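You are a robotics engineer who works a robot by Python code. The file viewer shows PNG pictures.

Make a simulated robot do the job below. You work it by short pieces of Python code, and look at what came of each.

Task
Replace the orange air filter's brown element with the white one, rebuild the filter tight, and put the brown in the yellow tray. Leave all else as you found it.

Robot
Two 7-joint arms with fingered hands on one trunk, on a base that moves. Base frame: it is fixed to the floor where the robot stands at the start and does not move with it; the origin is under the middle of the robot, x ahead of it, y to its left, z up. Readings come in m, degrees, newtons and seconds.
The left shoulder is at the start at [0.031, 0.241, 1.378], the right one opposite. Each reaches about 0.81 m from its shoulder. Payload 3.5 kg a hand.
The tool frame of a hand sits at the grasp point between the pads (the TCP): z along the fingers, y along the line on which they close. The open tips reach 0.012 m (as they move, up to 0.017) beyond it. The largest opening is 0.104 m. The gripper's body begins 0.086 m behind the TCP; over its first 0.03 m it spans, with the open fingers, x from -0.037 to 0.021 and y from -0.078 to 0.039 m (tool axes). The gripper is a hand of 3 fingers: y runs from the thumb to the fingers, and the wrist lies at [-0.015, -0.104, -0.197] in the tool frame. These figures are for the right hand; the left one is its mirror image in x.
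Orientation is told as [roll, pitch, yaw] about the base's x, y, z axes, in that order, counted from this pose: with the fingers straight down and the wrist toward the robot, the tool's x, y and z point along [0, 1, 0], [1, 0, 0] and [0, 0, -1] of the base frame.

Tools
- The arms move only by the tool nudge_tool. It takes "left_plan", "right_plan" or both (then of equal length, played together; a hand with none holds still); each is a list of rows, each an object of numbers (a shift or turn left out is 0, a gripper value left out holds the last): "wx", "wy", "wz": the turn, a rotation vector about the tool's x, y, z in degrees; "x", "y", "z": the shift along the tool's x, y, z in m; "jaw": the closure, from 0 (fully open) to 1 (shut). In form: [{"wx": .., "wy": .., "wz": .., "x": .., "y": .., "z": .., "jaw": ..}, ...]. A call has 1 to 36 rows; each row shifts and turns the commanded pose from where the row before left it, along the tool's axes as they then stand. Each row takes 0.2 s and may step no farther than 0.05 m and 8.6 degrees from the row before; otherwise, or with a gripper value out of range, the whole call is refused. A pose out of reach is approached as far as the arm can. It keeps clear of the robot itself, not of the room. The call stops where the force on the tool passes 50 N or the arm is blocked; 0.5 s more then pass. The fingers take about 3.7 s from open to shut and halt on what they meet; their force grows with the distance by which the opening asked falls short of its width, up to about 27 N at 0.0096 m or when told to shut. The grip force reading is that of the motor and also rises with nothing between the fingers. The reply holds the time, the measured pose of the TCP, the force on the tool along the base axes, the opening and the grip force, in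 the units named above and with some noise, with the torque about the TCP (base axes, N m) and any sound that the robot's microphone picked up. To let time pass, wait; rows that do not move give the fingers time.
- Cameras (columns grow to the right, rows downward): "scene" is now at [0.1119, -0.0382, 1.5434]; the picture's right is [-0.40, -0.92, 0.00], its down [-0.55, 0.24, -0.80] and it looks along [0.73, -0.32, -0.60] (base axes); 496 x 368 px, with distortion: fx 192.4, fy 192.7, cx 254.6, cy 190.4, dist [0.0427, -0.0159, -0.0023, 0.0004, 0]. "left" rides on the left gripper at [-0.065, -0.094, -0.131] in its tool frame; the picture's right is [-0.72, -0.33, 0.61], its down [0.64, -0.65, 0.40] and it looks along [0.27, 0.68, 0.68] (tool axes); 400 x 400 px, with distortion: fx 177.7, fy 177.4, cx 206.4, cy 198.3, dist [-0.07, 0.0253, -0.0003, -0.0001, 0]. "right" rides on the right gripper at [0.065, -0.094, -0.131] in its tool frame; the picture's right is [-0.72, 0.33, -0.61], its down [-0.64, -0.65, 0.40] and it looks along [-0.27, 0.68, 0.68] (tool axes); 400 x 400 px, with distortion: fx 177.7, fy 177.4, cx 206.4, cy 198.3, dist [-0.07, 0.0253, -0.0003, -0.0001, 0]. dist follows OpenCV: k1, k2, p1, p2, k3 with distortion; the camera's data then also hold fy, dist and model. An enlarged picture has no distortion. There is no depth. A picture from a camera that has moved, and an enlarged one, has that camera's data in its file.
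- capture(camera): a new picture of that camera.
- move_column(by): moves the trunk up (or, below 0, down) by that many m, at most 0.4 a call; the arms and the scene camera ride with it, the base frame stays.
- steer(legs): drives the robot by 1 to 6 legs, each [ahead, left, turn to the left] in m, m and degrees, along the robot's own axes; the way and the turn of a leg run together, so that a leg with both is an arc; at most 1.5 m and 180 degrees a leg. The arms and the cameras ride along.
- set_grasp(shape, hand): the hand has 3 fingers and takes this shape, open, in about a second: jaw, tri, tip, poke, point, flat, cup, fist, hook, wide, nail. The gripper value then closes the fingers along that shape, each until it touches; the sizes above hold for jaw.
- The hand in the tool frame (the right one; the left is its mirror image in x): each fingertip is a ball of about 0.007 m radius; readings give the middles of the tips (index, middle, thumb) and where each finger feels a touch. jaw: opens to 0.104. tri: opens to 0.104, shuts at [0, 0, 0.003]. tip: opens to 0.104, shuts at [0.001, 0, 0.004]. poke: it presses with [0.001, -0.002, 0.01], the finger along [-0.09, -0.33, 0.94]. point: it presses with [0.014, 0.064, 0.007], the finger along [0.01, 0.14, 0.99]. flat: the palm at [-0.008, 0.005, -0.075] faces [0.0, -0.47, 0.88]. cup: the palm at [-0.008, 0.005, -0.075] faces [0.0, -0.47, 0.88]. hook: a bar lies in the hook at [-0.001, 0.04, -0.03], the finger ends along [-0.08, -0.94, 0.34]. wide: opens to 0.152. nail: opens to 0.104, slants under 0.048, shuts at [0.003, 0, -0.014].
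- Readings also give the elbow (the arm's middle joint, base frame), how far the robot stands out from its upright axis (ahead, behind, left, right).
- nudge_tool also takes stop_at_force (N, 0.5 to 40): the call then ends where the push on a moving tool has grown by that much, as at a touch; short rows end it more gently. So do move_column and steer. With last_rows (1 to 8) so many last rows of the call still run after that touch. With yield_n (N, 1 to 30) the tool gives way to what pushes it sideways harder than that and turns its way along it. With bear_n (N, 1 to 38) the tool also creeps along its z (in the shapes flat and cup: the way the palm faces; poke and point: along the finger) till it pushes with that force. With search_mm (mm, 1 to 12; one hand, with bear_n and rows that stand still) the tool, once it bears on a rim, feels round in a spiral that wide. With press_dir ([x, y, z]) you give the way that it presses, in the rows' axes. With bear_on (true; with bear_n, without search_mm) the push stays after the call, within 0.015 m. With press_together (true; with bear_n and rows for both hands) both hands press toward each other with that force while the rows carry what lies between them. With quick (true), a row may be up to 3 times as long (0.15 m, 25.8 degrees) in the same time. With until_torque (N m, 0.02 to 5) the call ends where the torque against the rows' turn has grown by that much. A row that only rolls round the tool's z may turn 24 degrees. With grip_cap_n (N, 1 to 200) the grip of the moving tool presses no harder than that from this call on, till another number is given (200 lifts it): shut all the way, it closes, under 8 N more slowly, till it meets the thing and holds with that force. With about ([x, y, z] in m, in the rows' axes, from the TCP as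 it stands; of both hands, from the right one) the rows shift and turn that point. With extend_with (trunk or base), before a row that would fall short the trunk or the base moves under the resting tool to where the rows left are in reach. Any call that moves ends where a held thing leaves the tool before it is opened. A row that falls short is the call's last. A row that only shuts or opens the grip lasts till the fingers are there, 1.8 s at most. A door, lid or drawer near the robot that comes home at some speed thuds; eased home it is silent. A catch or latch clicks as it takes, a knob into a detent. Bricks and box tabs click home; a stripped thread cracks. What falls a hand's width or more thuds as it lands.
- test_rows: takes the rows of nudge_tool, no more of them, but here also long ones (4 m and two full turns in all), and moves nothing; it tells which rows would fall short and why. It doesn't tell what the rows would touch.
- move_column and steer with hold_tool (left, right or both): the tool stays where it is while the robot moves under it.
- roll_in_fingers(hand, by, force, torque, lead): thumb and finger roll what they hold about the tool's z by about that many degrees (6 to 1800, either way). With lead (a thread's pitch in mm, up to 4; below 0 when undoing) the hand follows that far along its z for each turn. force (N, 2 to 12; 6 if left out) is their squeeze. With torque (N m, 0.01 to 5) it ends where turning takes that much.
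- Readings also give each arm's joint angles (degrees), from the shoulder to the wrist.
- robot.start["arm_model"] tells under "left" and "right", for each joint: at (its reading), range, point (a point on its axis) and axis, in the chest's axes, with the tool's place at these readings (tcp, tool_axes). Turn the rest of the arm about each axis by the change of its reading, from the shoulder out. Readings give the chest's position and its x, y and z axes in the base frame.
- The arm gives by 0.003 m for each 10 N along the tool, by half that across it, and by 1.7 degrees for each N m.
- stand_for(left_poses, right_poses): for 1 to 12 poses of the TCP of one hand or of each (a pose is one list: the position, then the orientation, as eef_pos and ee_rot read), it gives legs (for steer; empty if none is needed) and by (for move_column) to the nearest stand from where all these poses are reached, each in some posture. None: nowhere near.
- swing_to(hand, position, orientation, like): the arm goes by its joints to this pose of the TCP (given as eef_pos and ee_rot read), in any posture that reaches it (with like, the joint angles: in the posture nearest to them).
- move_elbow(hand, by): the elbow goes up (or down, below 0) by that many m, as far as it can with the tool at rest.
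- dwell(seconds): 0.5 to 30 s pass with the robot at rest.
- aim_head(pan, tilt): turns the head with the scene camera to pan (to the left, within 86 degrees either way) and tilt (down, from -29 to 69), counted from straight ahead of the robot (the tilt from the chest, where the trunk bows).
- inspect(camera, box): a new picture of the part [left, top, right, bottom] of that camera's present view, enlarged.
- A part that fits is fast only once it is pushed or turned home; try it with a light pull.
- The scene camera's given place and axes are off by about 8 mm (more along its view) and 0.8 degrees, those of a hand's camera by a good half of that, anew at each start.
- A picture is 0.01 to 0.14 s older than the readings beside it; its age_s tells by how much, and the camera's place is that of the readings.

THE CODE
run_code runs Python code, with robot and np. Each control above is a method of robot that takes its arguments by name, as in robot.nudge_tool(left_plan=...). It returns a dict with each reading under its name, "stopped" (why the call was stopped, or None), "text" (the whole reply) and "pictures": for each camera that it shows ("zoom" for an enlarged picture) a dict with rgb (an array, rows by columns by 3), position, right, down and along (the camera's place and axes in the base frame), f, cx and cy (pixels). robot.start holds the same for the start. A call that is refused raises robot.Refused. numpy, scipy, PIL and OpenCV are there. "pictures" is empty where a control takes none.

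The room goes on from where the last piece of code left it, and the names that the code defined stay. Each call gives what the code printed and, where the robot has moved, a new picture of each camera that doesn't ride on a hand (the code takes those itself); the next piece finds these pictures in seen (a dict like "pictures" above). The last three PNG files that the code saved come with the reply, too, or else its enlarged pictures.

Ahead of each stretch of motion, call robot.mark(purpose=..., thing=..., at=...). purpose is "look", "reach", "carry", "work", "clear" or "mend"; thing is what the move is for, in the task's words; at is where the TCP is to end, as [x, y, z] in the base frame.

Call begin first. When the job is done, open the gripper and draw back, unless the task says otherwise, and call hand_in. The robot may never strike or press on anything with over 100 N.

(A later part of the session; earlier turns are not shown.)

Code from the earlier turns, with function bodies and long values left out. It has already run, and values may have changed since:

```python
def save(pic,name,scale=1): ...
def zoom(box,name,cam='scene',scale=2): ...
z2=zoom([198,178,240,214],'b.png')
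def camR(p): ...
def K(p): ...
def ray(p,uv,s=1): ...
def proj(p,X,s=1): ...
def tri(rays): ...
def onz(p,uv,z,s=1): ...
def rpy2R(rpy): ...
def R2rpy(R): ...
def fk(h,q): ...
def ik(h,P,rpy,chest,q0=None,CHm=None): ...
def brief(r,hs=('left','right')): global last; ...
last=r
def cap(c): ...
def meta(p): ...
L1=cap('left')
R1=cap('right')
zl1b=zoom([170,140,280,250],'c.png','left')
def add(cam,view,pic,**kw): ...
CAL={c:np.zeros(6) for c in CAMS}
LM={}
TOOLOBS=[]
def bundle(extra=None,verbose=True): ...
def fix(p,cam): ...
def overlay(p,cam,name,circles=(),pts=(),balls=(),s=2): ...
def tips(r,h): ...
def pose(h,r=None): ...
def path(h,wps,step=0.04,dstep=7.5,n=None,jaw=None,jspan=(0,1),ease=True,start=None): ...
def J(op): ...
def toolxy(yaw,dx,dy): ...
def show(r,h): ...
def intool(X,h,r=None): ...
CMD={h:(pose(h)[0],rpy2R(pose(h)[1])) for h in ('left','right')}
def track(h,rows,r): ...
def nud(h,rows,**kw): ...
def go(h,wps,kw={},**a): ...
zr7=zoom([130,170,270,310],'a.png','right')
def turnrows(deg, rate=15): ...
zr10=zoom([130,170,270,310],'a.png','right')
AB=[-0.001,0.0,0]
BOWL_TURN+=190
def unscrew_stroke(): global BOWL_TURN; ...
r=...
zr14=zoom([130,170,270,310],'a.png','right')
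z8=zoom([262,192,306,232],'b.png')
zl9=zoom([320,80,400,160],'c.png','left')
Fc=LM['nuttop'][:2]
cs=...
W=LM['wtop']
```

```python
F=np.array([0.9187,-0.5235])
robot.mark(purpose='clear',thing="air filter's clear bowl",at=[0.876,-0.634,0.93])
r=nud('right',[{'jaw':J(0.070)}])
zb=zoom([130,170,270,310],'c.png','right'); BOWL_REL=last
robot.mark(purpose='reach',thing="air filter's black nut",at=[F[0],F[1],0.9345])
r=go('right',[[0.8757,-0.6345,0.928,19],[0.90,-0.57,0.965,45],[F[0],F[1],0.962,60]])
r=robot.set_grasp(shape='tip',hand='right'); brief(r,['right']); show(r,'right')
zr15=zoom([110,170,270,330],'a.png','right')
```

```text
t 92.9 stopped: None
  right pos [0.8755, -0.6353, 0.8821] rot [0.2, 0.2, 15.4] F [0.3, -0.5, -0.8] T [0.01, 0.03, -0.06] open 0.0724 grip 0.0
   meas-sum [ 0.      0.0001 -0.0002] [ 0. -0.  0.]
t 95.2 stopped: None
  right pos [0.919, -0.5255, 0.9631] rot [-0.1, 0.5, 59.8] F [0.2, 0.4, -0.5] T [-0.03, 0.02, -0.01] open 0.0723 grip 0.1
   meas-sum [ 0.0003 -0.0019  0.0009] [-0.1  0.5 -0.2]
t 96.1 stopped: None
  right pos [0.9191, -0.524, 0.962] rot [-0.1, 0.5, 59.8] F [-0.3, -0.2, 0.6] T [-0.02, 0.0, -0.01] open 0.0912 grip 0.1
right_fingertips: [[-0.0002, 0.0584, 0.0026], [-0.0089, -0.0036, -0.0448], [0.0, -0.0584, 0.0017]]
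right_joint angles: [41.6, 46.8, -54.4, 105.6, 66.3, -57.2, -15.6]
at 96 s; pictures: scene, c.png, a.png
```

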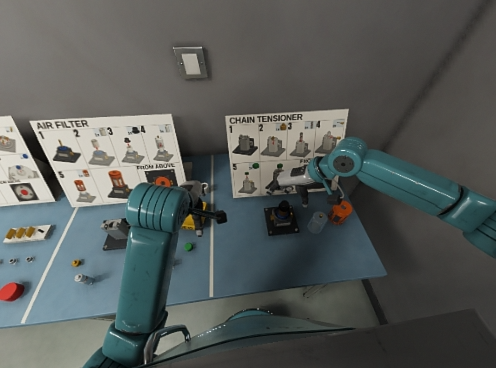

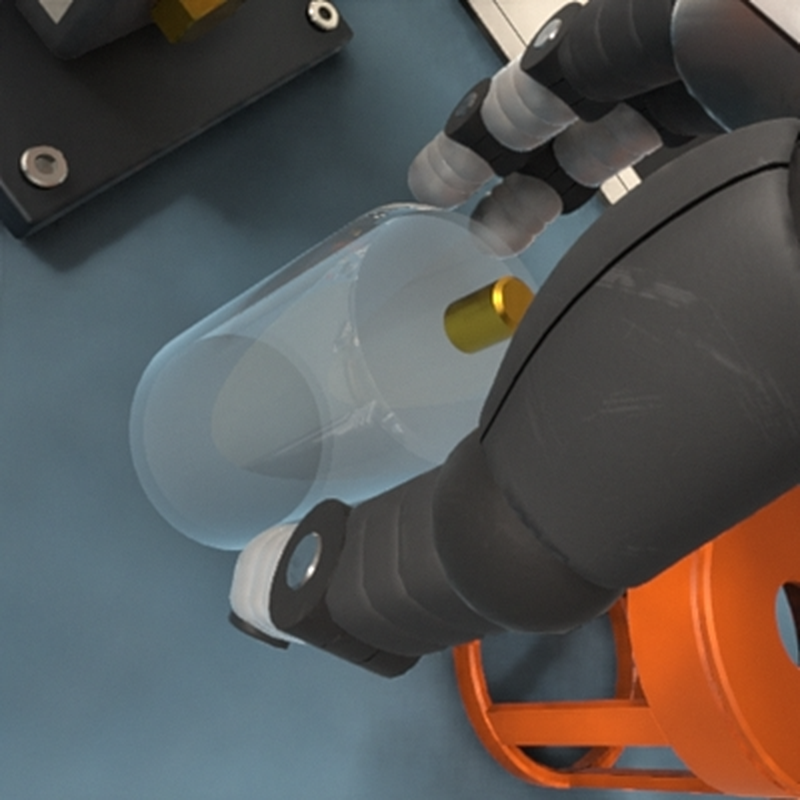

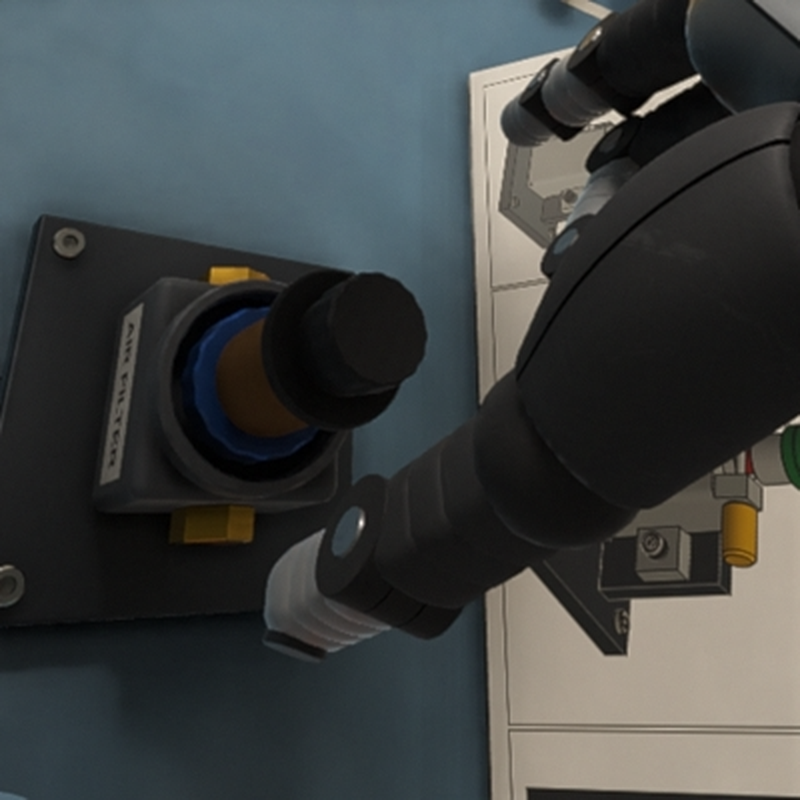

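```python
print(onz(fix(zr15,'right'),(377,328),0.9357,2))
r=go('right',[[F[0],F[1],0.9345,60]],n=7,jaw=J(0.04)); show(r,'right')
def bright(p,name,g=0.55,s=2):
    q=dict(p); q['rgb']=(255*(np.asarray(p['rgb'])/255.)**g); save(q,name,s)
zr16=zoom([155,185,245,275],'a.png','right'); bright(zr16,'a.png'); z9=zoom([262,186,306,226],'b.png'); bright(z9,'b.png')
```

```text
[ 0.9185 -0.5237  0.9357]
t 100.1 stopped: None
  right pos [0.9185, -0.5229, 0.9316] rot [0.0, -0.2, 59.7] F [-0.4, 0.2, -0.6] T [0.0, 0.02, -0.02] open 0.0384 grip 0.0
   meas-sum [ 0.0001 -0.     -0.0031] [-0.1  0.3 -0.5]
right_fingertips: [[0.0009, 0.0261, 0.0038], [-0.0087, -0.0036, -0.0467], [-0.0003, -0.0278, 0.0028]]
right_joint angles: [39.1, 45.5, -55.4, 102.3, 65.4, -53.5, -18.2]
right joints allow a turn about the tool's z of: [130.0, -160.0]
at 100 s; pictures: scene, a.png, b.png
```

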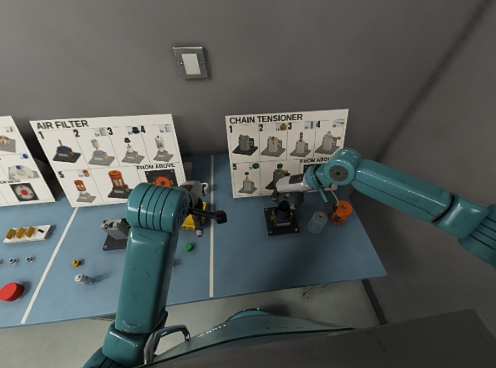

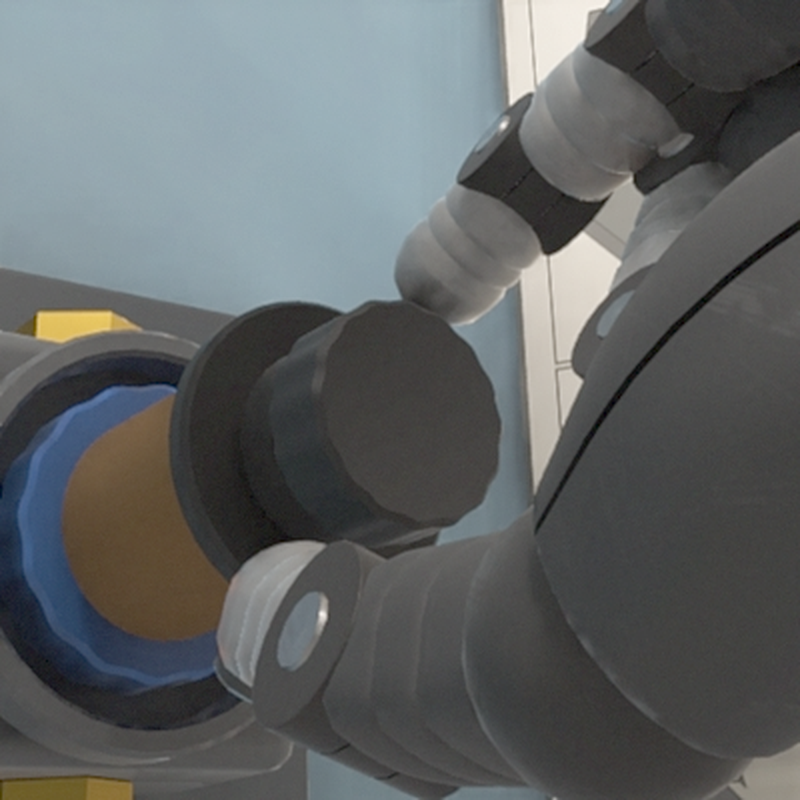

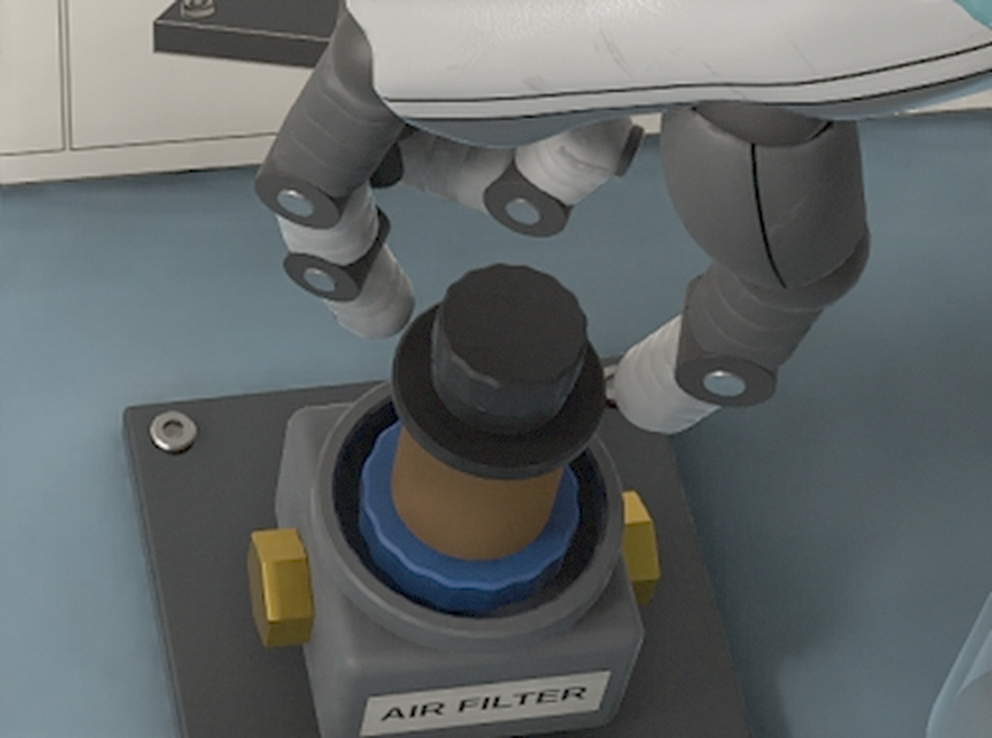

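```python
print(intool(onz(fix(zr16,'right'),(411,413),0.9357,2),'right'))
r=nud('right',[{'z':-0.002,'jaw':J(0.032)}])
NUT0=last
robot.mark(purpose='work',thing="air filter's black nut",at=[F[0],F[1],0.938])
r=robot.roll_in_fingers(hand='right',by=-360,force=8,lead=-1.0); brief(r,['right']); show(r,'right')
zr17=zoom([155,185,245,275],'a.png','right'); bright(zr17,'a.png'); z10=zoom([262,186,306,226],'b.png'); bright(z10,'b.png'); zl10=zoom([320,80,400,160],'c.png','left'); bright(zl10,'c.png')
```

```text
[-0.0002 -0.0017 -0.0041]
t 100.8 stopped: None
  right pos [0.9187, -0.5232, 0.9356] rot [0.0, -0.2, 59.6] F [0.7, 0.0, -0.9] T [-0.03, -0.01, 0.02] open 0.0317 grip 0.1
   meas-sum [ 0.0003 -0.0003 -0.0011] [-0.1  0.3 -0.6]
t 134.4 stopped: None
  right pos [0.9191, -0.523, 0.9367] rot [-0.2, -0.5, 59.9] F [-0.3, 0.7, 0.4] T [0.01, -0.01, 0.02] open 0.0348 grip 0.1
right_mean force: [-0.11, 0.1, -0.12]
right_fingertips: [[0.0009, 0.0253, 0.0042], [-0.0079, -0.0038, -0.0487], [0.0002, -0.0265, 0.0032]]
right_joint angles: [35.4, 43.9, -49.8, 102.9, 63.8, -56.4, -19.9]
fingers rolled: -360.0
strokes: 4
at 134 s; pictures: scene, a.png, b.png, c.png
```

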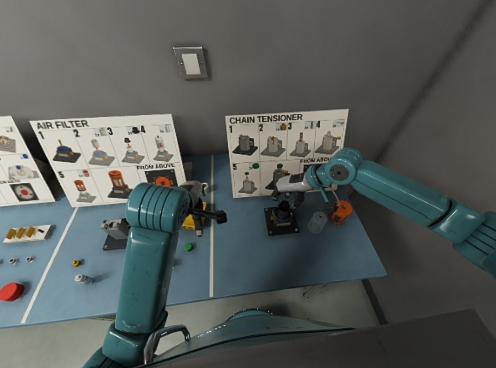

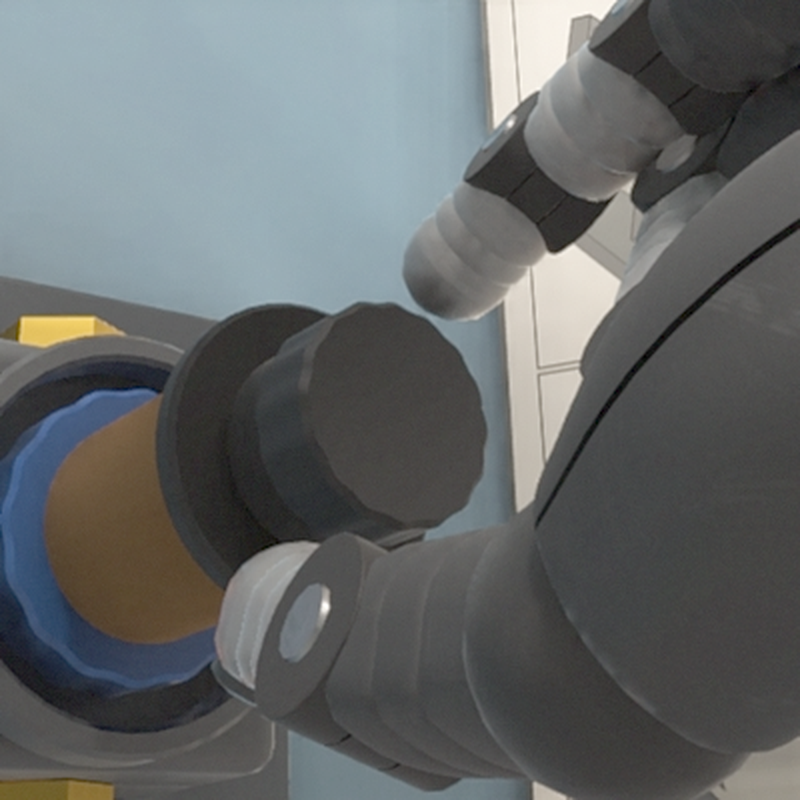

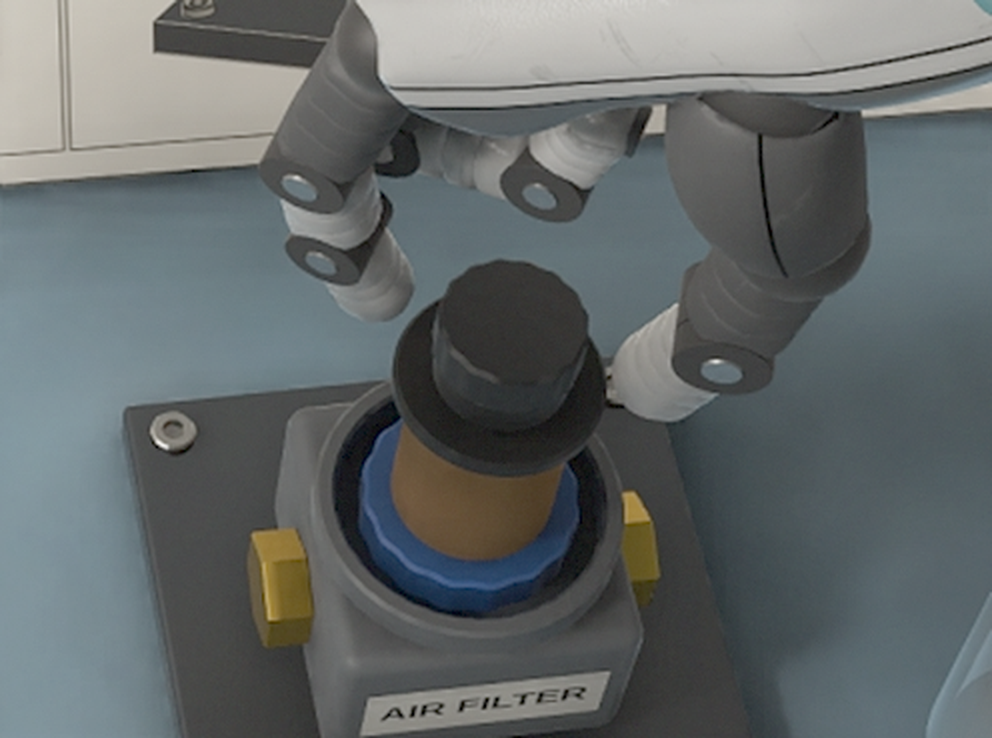

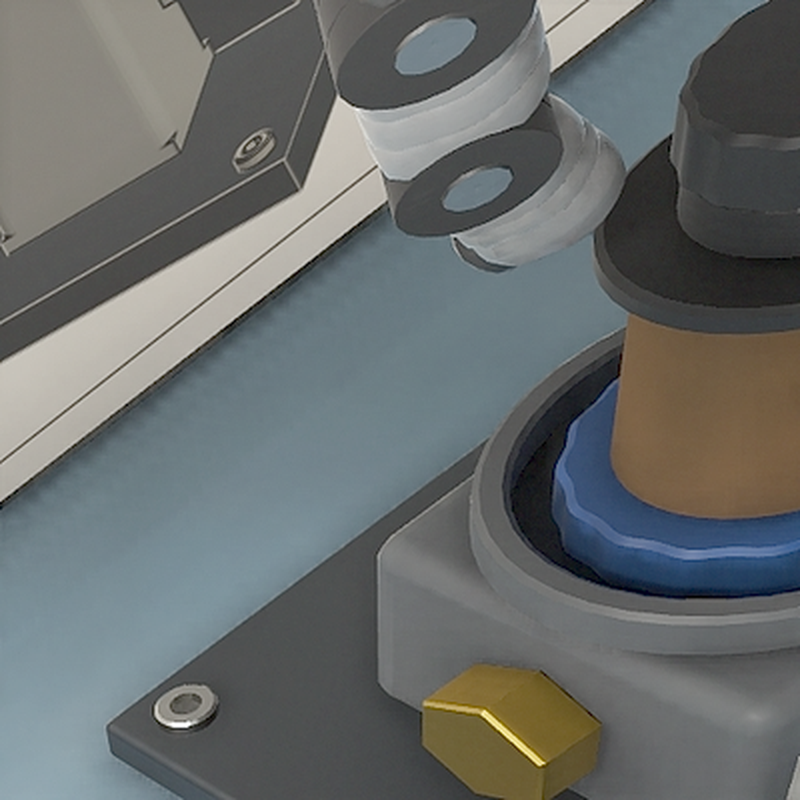

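```python
r=robot.roll_in_fingers(hand='right',by=-1800,force=7,lead=-1.0); brief(r,['right']); show(r,'right')
zr18=zoom([155,185,245,275],'a.png','right'); bright(zr18,'a.png'); z11=zoom([262,186,306,226],'b.png'); bright(z11,'b.png'); zl11=zoom([320,70,400,150],'c.png','left'); bright(zl11,'c.png')
```

```text
t 205.2 stopped: None
  right pos [0.9182, -0.5251, 0.9402] rot [-0.7, 0.5, -160.1] F [-0.6, 0.5, -0.1] T [0.0, 0.01, -0.05] open 0.0279 grip 0.1
right_mean force: [0.08, 0.02, -0.08]
right_fingertips: [[-0.0002, 0.0216, 0.0041], [-0.0088, -0.0038, -0.0499], [0.0001, -0.0232, 0.0032]]
right_joint angles: [65.7, 12.2, -76.6, 55.8, 78.9, -114.6, -156.0]
fingers rolled: -1040.0
strokes: 7
at 205 s; pictures: scene, a.png, b.png, c.png
```

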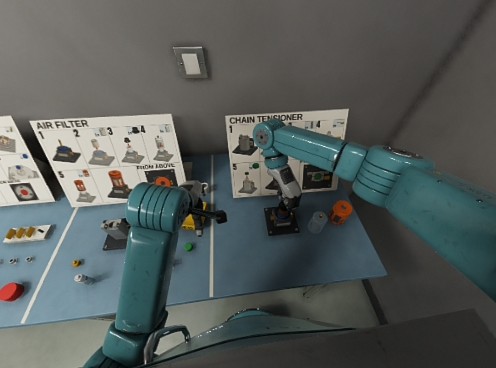

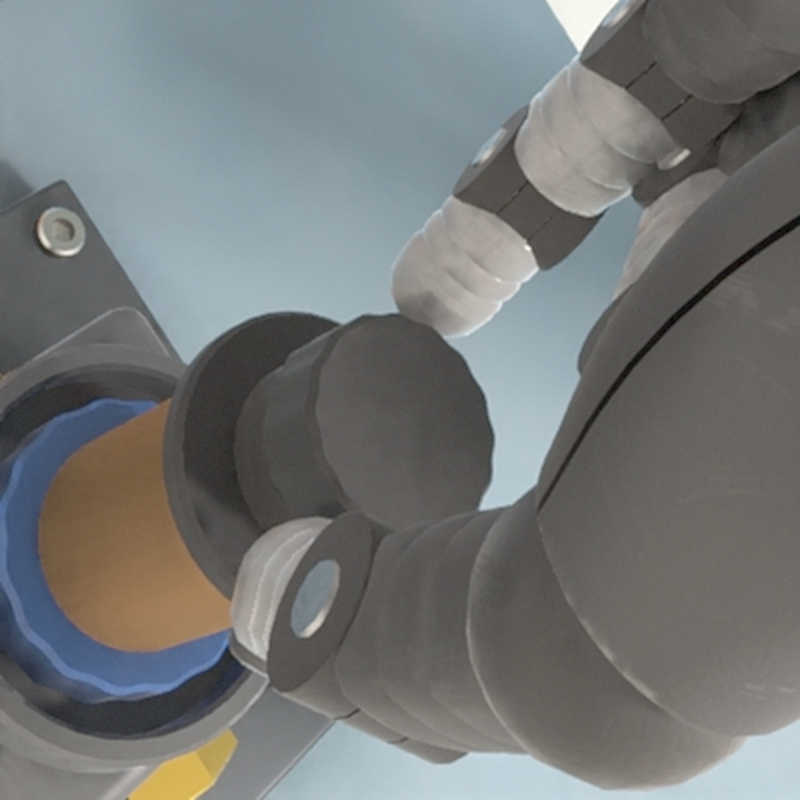

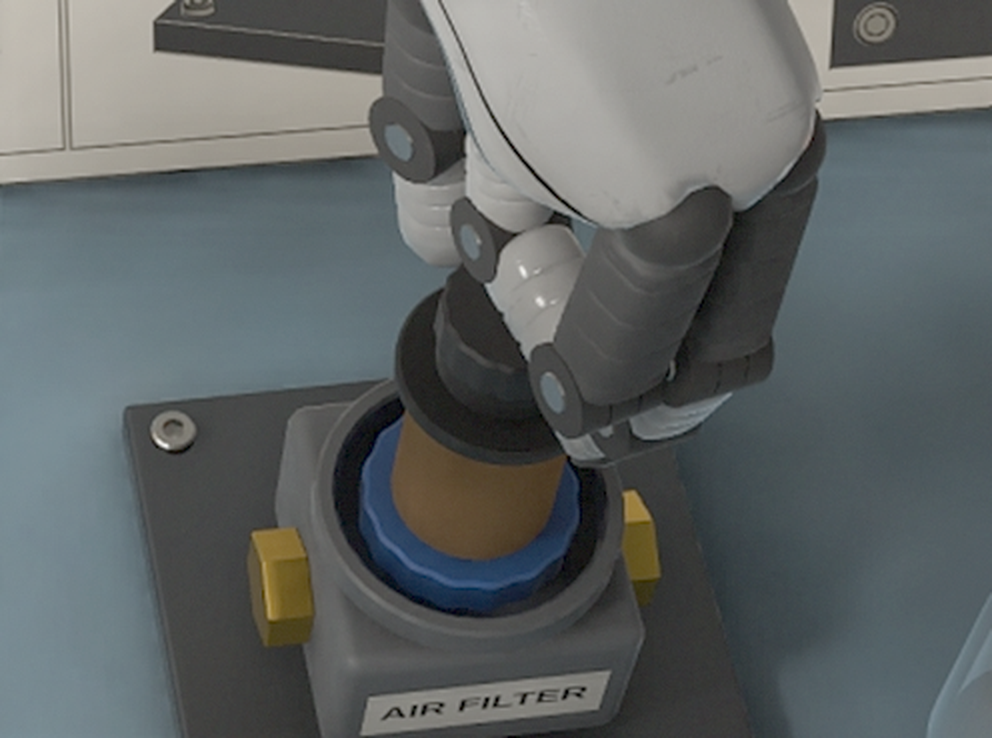

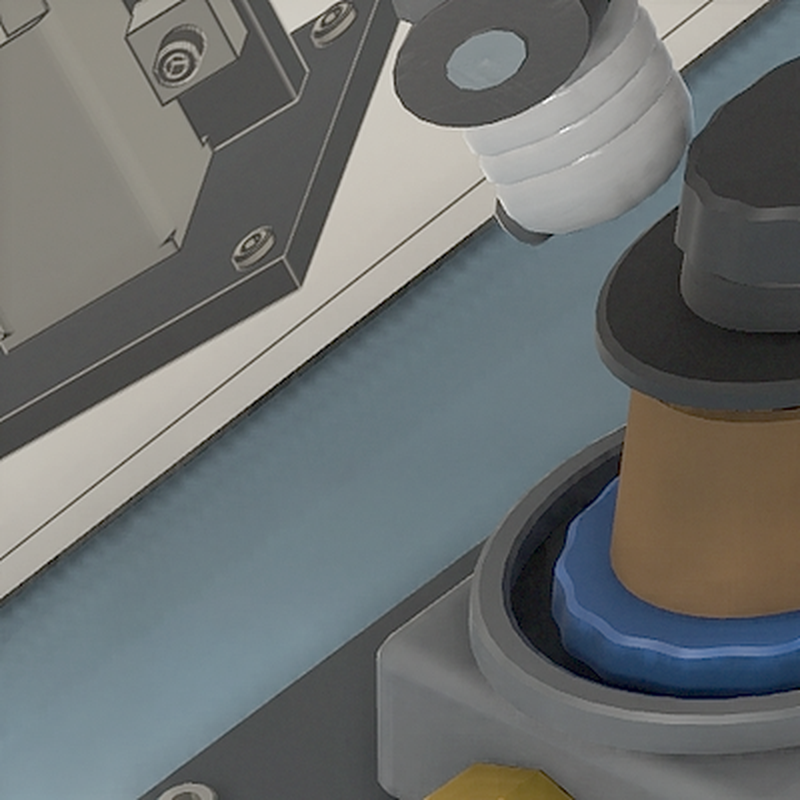

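```python
print(r['text']); print({k:v for k,v in r.items() if k not in('text','pictures') and not k.startswith(('left','right'))})
save(cap('scene'),'a.png',2); save(cap('left'),'b.png',2)
```

```text
clock: 205.2
left_eef_pos: [0.885, -0.2735, 1.0065]
left_ee_rot: [0.0, 0.0, -0.5]
left_force: [0.1, 0.1, -0.5]
left_mean force: [-0.1, 0.17, 0.09]
left_ft_torque: [0.0, -0.01, -0.02]
left_opening: 0.1036
left_grip_force: 0.1
left_shape: jaw
left_fingertips: [[-0.0068, 0.0587, 0.003], [0.0113, 0.0588, 0.0034], [-0.0001, -0.0589, 0.0025]]
left_joint angles: [9.1, -4.5, -26.6, 126.1, -17.0, -99.1, 18.6]
left_elbow: [0.5815, -0.1588, 1.0325]
right_eef_pos: [0.9182, -0.5251, 0.9402]
right_ee_rot: [-0.7, 0.5, -160.1]
right_force: [-0.6, 0.5, -0.1]
right_mean force: [0.08, 0.02, -0.08]
right_ft_torque: [0.0, 0.01, -0.05]
right_opening: 0.0279
right_grip_force: 0.1
right_shape: tip
right_fingertips: [[-0.0002, 0.0216, 0.0041], [-0.0088, -0.0038, -0.0499], [0.0001, -0.0232, 0.0032]]
right_joint angles: [65.7, 12.2, -76.6, 55.8, 78.9, -114.6, -156.0]
right_elbow: [0.7903, -0.6395, 1.1935]
trunk travel left (down, up): [-0.422, 0.332]
robot x, y, heading: [0.4818, -0.3622, -0.9]
stands out: [0.589, 0.24, 0.297, 0.35]
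chest position: [0.5026, -0.363, 1.3294]
chest axes: [[0.9987, -0.0085, -0.0509], [0.0085, 1.0, 0.0], [0.0509, -0.0004, 0.9987]]
head pan, tilt: [-8.0, 54.0]
fingers rolled: -1040.0
strokes: 7
{'stopped': None, 'clock': 205.2, 'trunk travel left (down, up)': [-0.422, 0.332], 'robot x, y, heading': [0.4818, -0.3622, -0.9], 'stands out': [0.589, 0.24, 0.297, 0.35], 'chest position': [0.5026, -0.363, 1.3294], 'chest axes': [[0.9987, -0.0085, -0.0509], [0.0085, 1.0, 0.0], [0.0509, -0.0004, 0.9987]], 'head pan, tilt': [-8.0, 54.0], 'fingers rolled': -1040.0, 'strokes': 7}
at 205 s; pictures: a.png, b.png
```

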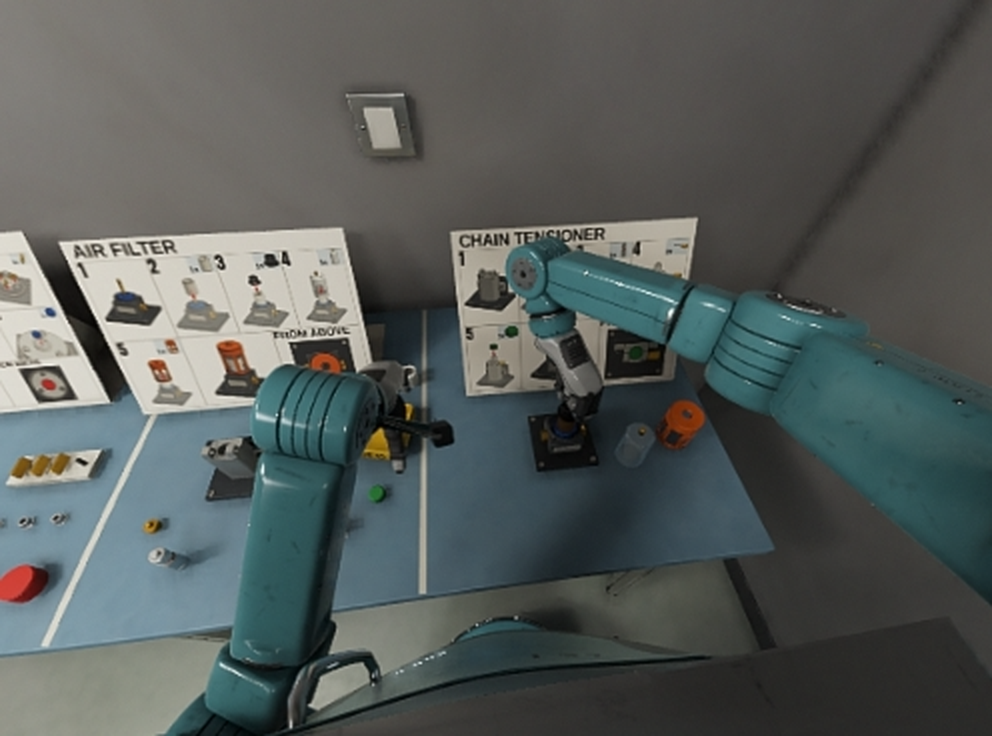

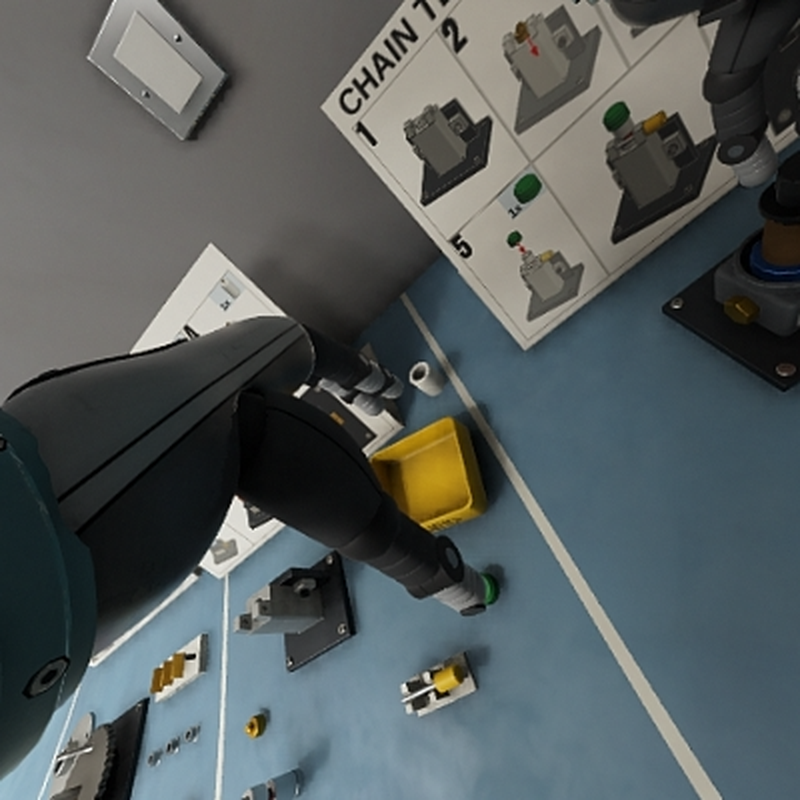

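```python
NUT_TURN=1400
def yaw_now(h='right'):
    y=pose(h)[1][2]; return y+360 if y<-100 else y
def back_to(yaw,z,jaw=None,xy=None,rate=22):
    # swing the open hand about the axis to yaw, correcting place and tilt in the first and last row
    p,e=pose('right'); d=yaw-yaw_now(); s=np.sign(d)
    rows=[{'wz':float(-s*6)}]+turnrows(d-s*12,rate)+[{'wz':float(-s*6)}]
    rows[-1]['z']=float(p[2]-z)
    if jaw is not None: rows[0]['jaw']=jaw
    return rows
r=nud('right',[{'jaw':J(0.037),'y':-0.0008,'x':-0.0005}])
r=nud('right',back_to(-35,0.9385))
print(intool([*F,0.9395],'right'))
zr19=zoom([155,185,245,275],'a.png','right'); bright(zr19,'a.png')
```

```text
t 205.9 stopped: None
  right pos [0.9182, -0.5226, 0.9397] rot [-0.7, 0.5, -160.1] F [-0.3, -0.2, 0.1] T [0.0, 0.0, -0.01] open 0.0343 grip 0.0
   meas-sum [-0.0002  0.0012  0.003 ] [  -0.8    1.  -220.3]
t 209.1 stopped: None
  right pos [0.918, -0.524, 0.9405] rot [0.5, 0.4, -34.9] F [0.2, -0.2, 0.7] T [-0.01, 0.02, 0.03] open 0.0341 grip 0.1
   meas-sum [-0.0004 -0.0002  0.005 ] [  1.    0.2 139.8]
[0.0008 0.0003 0.001 ]
at 209 s; pictures: scene, a.png
```

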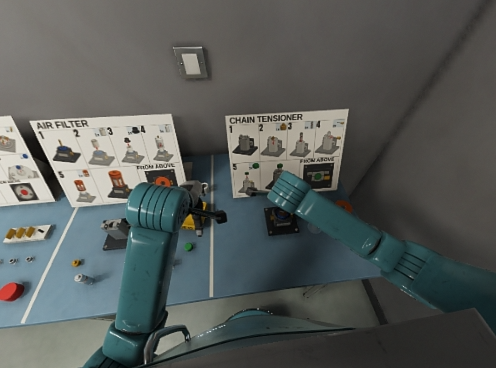

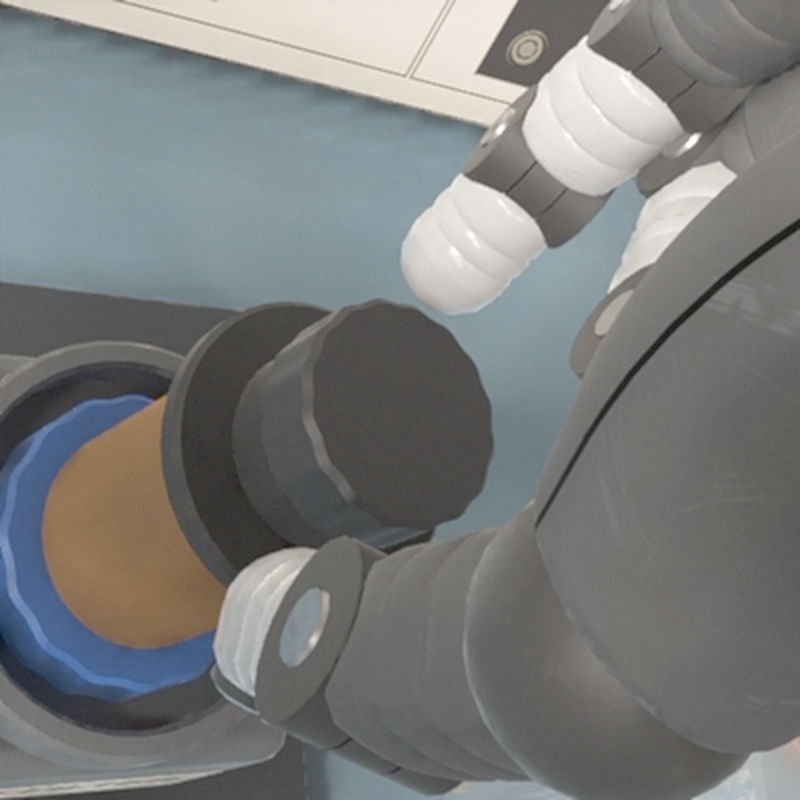

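```python
CMD['right']=(pose('right')[0],rpy2R(pose('right')[1]))
def nut_turn():
    global NUT_TURN
    z0=last['right_eef_pos'][2]; print(last['right_fingertips'])
    r=nud('right',turnrows(185,17),bear_n=2.0,press_dir=[0,0,-1]); NUT_TURN+=185
    dz=r['right_eef_pos'][2]-z0; print('TURN',NUT_TURN,'rise',dz); return r,dz
r=nud('right',[{'z':0.0015},{'jaw':1.0}],grip_cap_n=10)
r,dz=nut_turn(); show(r,'right')
zr20=zoom([155,185,245,275],'a.png','right'); bright(zr20,'a.png'); zl12=zoom([320,70,400,150],'c.png','left'); bright(zl12,'c.png')
```

```text
t 210.8 stopped: None
  right pos [0.9182, -0.5249, 0.9373] rot [0.4, 0.2, -34.7] F [0.2, 0.2, 0.3] T [0.02, 0.01, 0.01] open 0.0194 grip 10.4
   meas-sum [ 0.0002 -0.0009 -0.0017] [-0.1 -0.2  0.2]
[[-0.0003, 0.0166, 0.0039], [-0.0075, -0.004, -0.0525], [0.0005, -0.0182, 0.0031]]
t 213.7 stopped: None
  right pos [0.9172, -0.5232, 0.9464] rot [-0.7, -0.5, 150.3] F [-0.9, -0.8, -1.1] T [0.01, -0.01, 0.03] open 0.0185 grip 10.6
   meas-sum [-0.0008  0.0008  0.0074] [-0.2 -0.1  0.2]
TURN 1585 rise 0.009099999999999997
right_fingertips: [[-0.0003, 0.0166, 0.0039], [-0.0083, -0.0032, -0.0585], [0.0005, -0.0182, 0.0031]]
right_touch: [[0.0005, 0.0126, 0.0043], -, [0.0002, -0.0126, 0.0025]]
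right_joint angles: [62.3, 22.5, -68.4, 60.1, 95.0, -99.9, -116.1]
right joints allow a turn about the tool's z of: [200.0, -70.0]
at 214 s; pictures: scene, a.png, c.png
```

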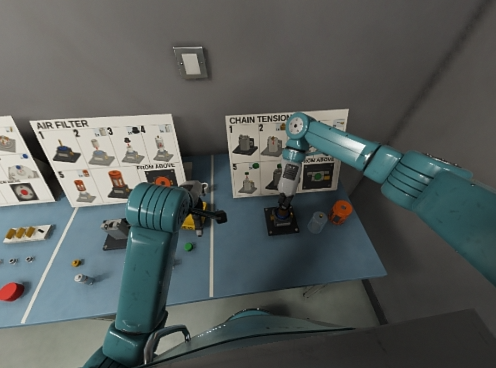

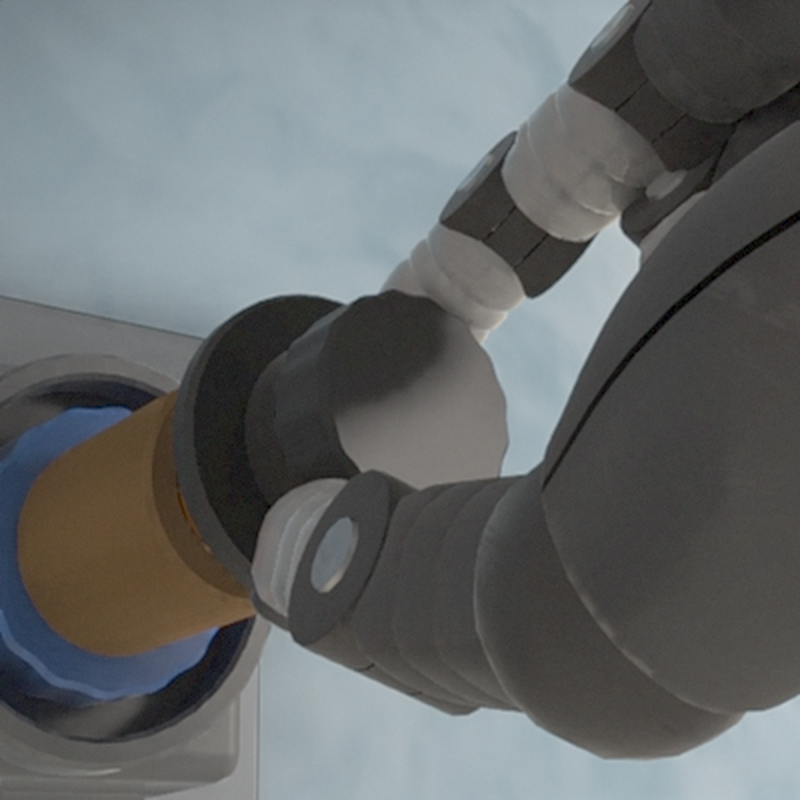

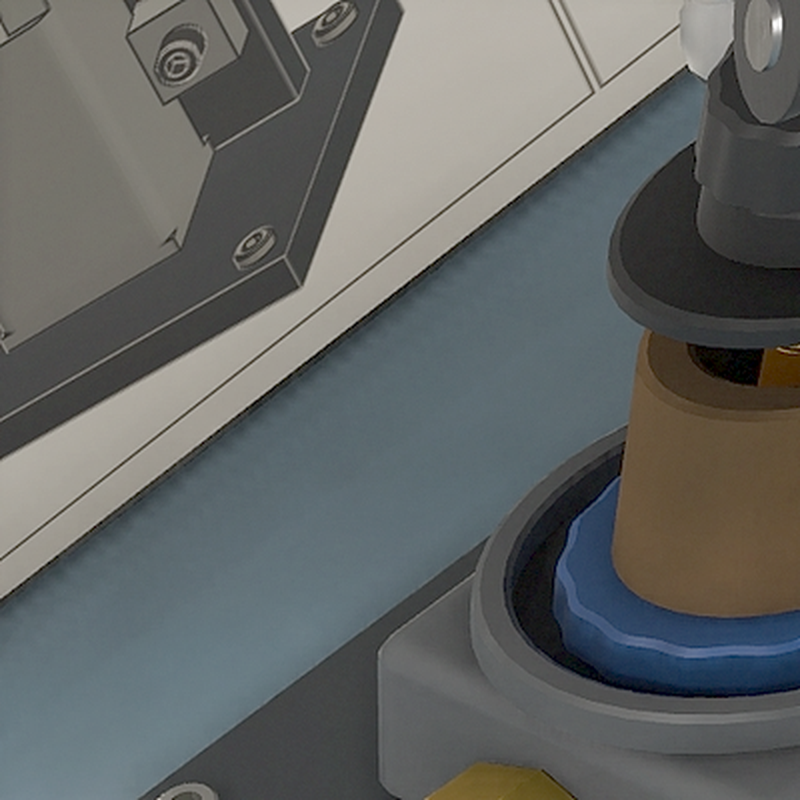

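```python
NUT_FREE=last
ql=fix(zl1b,'left'); qs=fix(z2,'scene'); qL=fix(L1,'left')
print('card corner',onz(ql,(230,528),0.82,2))
print('tray BR rim',tri([ray(ql,(396,495),2),ray(qs,(640,306),2),ray(fix(R1,'right'),(103,68),2)]))
for zz in (0.857,):
    print([onz(qs,uv,zz,2) for uv in ((222,341),(645,304),(663,520),(207,562))])
    print([onz(qL,uv,zz,2) for uv in ((453,416),(473,507),(368,457))])
print('white',LM['wtop'],onz(qs,(539,159),0.854,2))
rows=path('left',[[F[0],F[1],0.905,-30]],n=1)+path('left',[[1.0966,-0.2536,0.846,0]],n=1,start=(np.r_[F,0.905],np.array([0,0,-30.])))
print(robot.test_rows(left_plan=rows)['text'])
print(robot.test_rows(right_plan=path('right',[[0.90,-0.70,0.99,140]],n=1))['text'])
```

```text
card corner [ 1.0798 -0.19    0.82  ]
tray BR rim (array([ 1.0145, -0.2591,  0.8548]), [0.0005, 0.0007, 0.0007])
[array([ 1.042 , -0.1458,  0.857 ]), array([ 1.0109, -0.2596,  0.857 ]), array([ 0.9179, -0.2356,  0.857 ]), array([ 0.9495, -0.1213,  0.857 ])]
[array([ 1.0114, -0.2633,  0.857 ]), array([ 0.9194, -0.2365,  0.857 ]), array([ 1.0464, -0.1484,  0.857 ])]
white [ 1.0966 -0.2536  0.8543] [ 1.0969 -0.2531  0.854 ]
every row is in reach
left fingertips at the last pose, as now bent (base frame): [[1.154, -0.259, 0.842], [1.155, -0.242, 0.841], [1.037, -0.253, 0.843]]
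every row is in reach
right fingertips at the last pose, as now bent (base frame): [[0.888, -0.689, 0.986], [0.908, -0.696, 1.048], [0.915, -0.712, 0.987]]
at 214 s; pictures: scene
```

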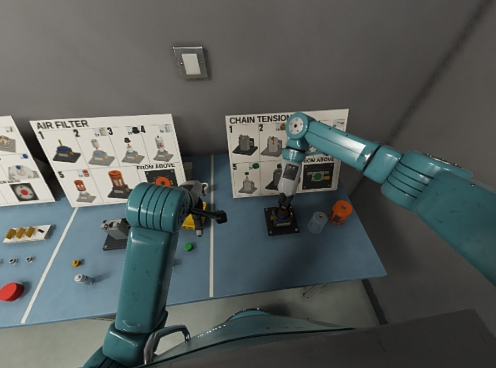

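```python
def both(lrows,rrows,**kw):
    n=max(len(lrows),len(rrows)); lrows=lrows+[{'x':0.0}]*(n-len(lrows)); rrows=rrows+[{'x':0.0}]*(n-len(rrows))
    r=robot.nudge_tool(left_plan=lrows,right_plan=rrows,**kw); brief(r); track('left',lrows,r); track('right',rrows,r); return r
robot.mark(purpose='carry',thing="air filter's black nut",at=[0.90,-0.70,0.99])
r=nud('right',[{'z':-0.004}]*4,stop_at_force=3)
if not r['stopped']:
    zr21=zoom([130,185,245,300],'c.png','right'); bright(zr21,'c.png'); NUT_UP=last
    p,e=pose('right'); PL=F+toolxy(-30,-0.0012,0.0)
    robot.mark(purpose='reach',thing="brown element",at=[PL[0],PL[1],0.907])
    r=both([{'x':0.0}]*2+path('left',[[0.908,-0.44,0.985,-20],[PL[0],PL[1],0.952,-30]],jaw=J(0.055),step=0.035),path('right',[[p[0]-0.002,p[1]-0.02,0.982,149],[0.90,-0.70,0.99,140]],step=0.035))
    zl13=zoom([140,170,300,330],'a.png','left'); save(cap('right'),'b.png',2)
```

```text
t 215.0 stopped: None
  right pos [0.9183, -0.5232, 0.9627] rot [-0.6, -0.3, 150.2] F [-0.2, 0.0, -0.5] T [0.05, -0.02, 0.01] open 0.0185 grip 9.9
   meas-sum [0.0003 0.001  0.0077] [-0.1  0.1  0.1]
t 217.9 stopped: None
  left pos [0.9167, -0.5246, 0.9514] rot [0.0, -0.1, -30.0] F [-0.4, 0.0, -0.4] T [0.02, 0.02, -0.01] open 0.054 grip 0.0
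  right pos [0.9004, -0.7008, 0.9883] rot [0.0, -0.1, 140.2] F [0.5, 0.8, 0.0] T [0.0, 0.03, -0.01] open 0.0185 grip 10.2
   meas-sum [-0.0014 -0.0003 -0.0001] [ 0.  -0.1 -0. ]
   meas-sum [0.001  0.0001 0.0059] [-0.1 -0.1  0.3]
at 218 s; pictures: scene, c.png, a.png, b.png
```

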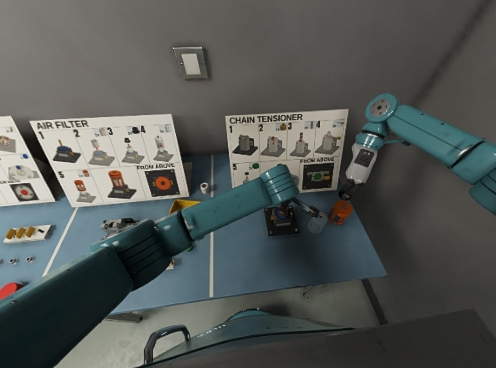

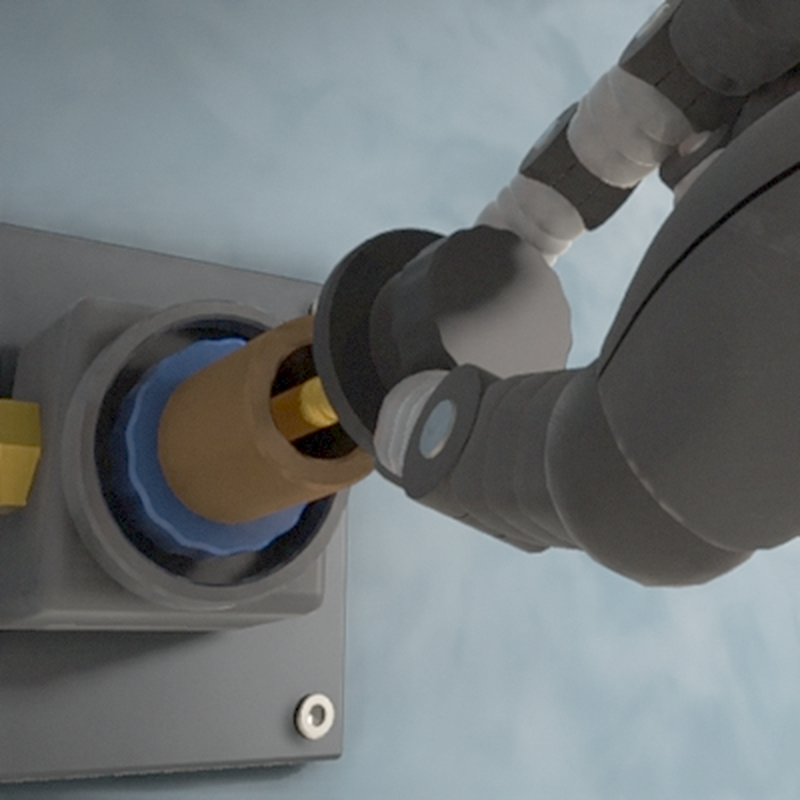

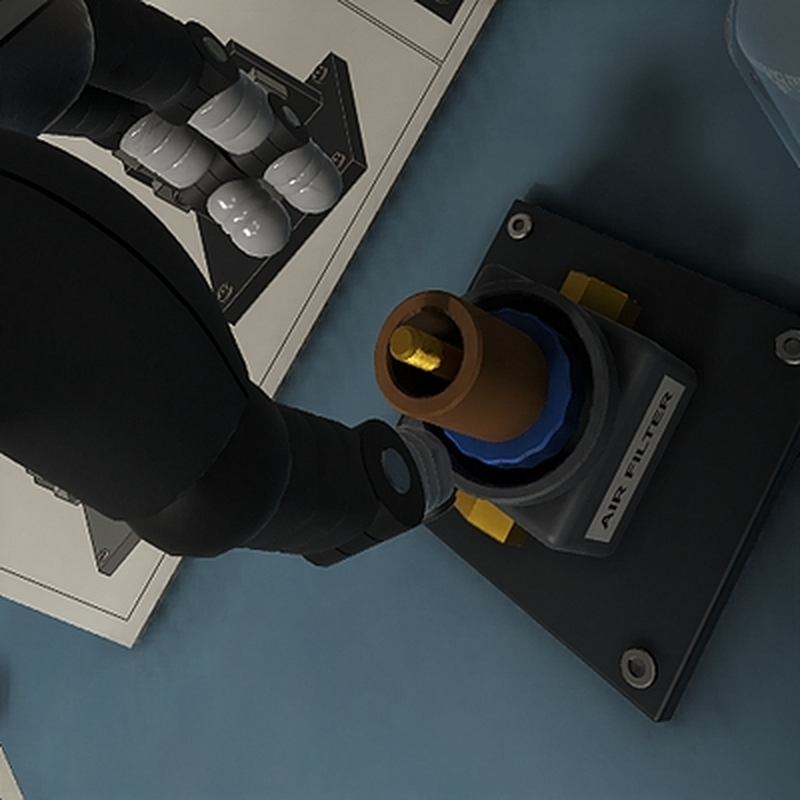

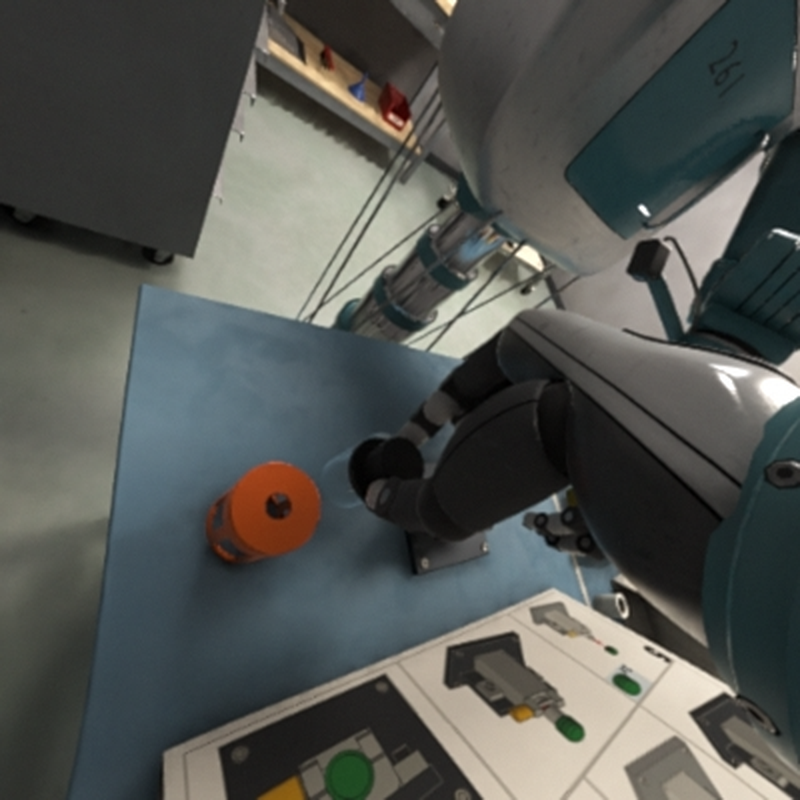

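```python
add('left','L13',zl13,sBR=(519,225),sFR=(793,347),sFL=(637,667))
tp=tips(last,'left')
for X,uv in zip(tp[:2],[(314,184),(262,228)]): TOOLOBS.append(('left',zl13,X,uv,0.001))
bundle(verbose=False); print(LM['hole'],LM['wtop'],CAL['left'])
Fc=LM['hole'][:2]
zl14=zoom([195,210,275,290],'a.png','left')
overlay(zl14,'left','a.png',[([*Fc,0.9135],0.015),([*Fc,0.9135],0.010),([*Fc,0.8785],0.015),([*Fc,0.922],0.003),([*Fc,0.8735],0.029)])
z12=zoom([170,170,230,215],'b.png'); zl15=zoom([215,20,375,180],'c.png','left')
```

```text
[ 0.9191 -0.5234  0.9499] [ 1.0976 -0.2541  0.8546] [ 0.0007 -0.0025 -0.003  -0.0032  0.0054  0.0029]
at 218 s; pictures: a.png, b.png, c.png
```

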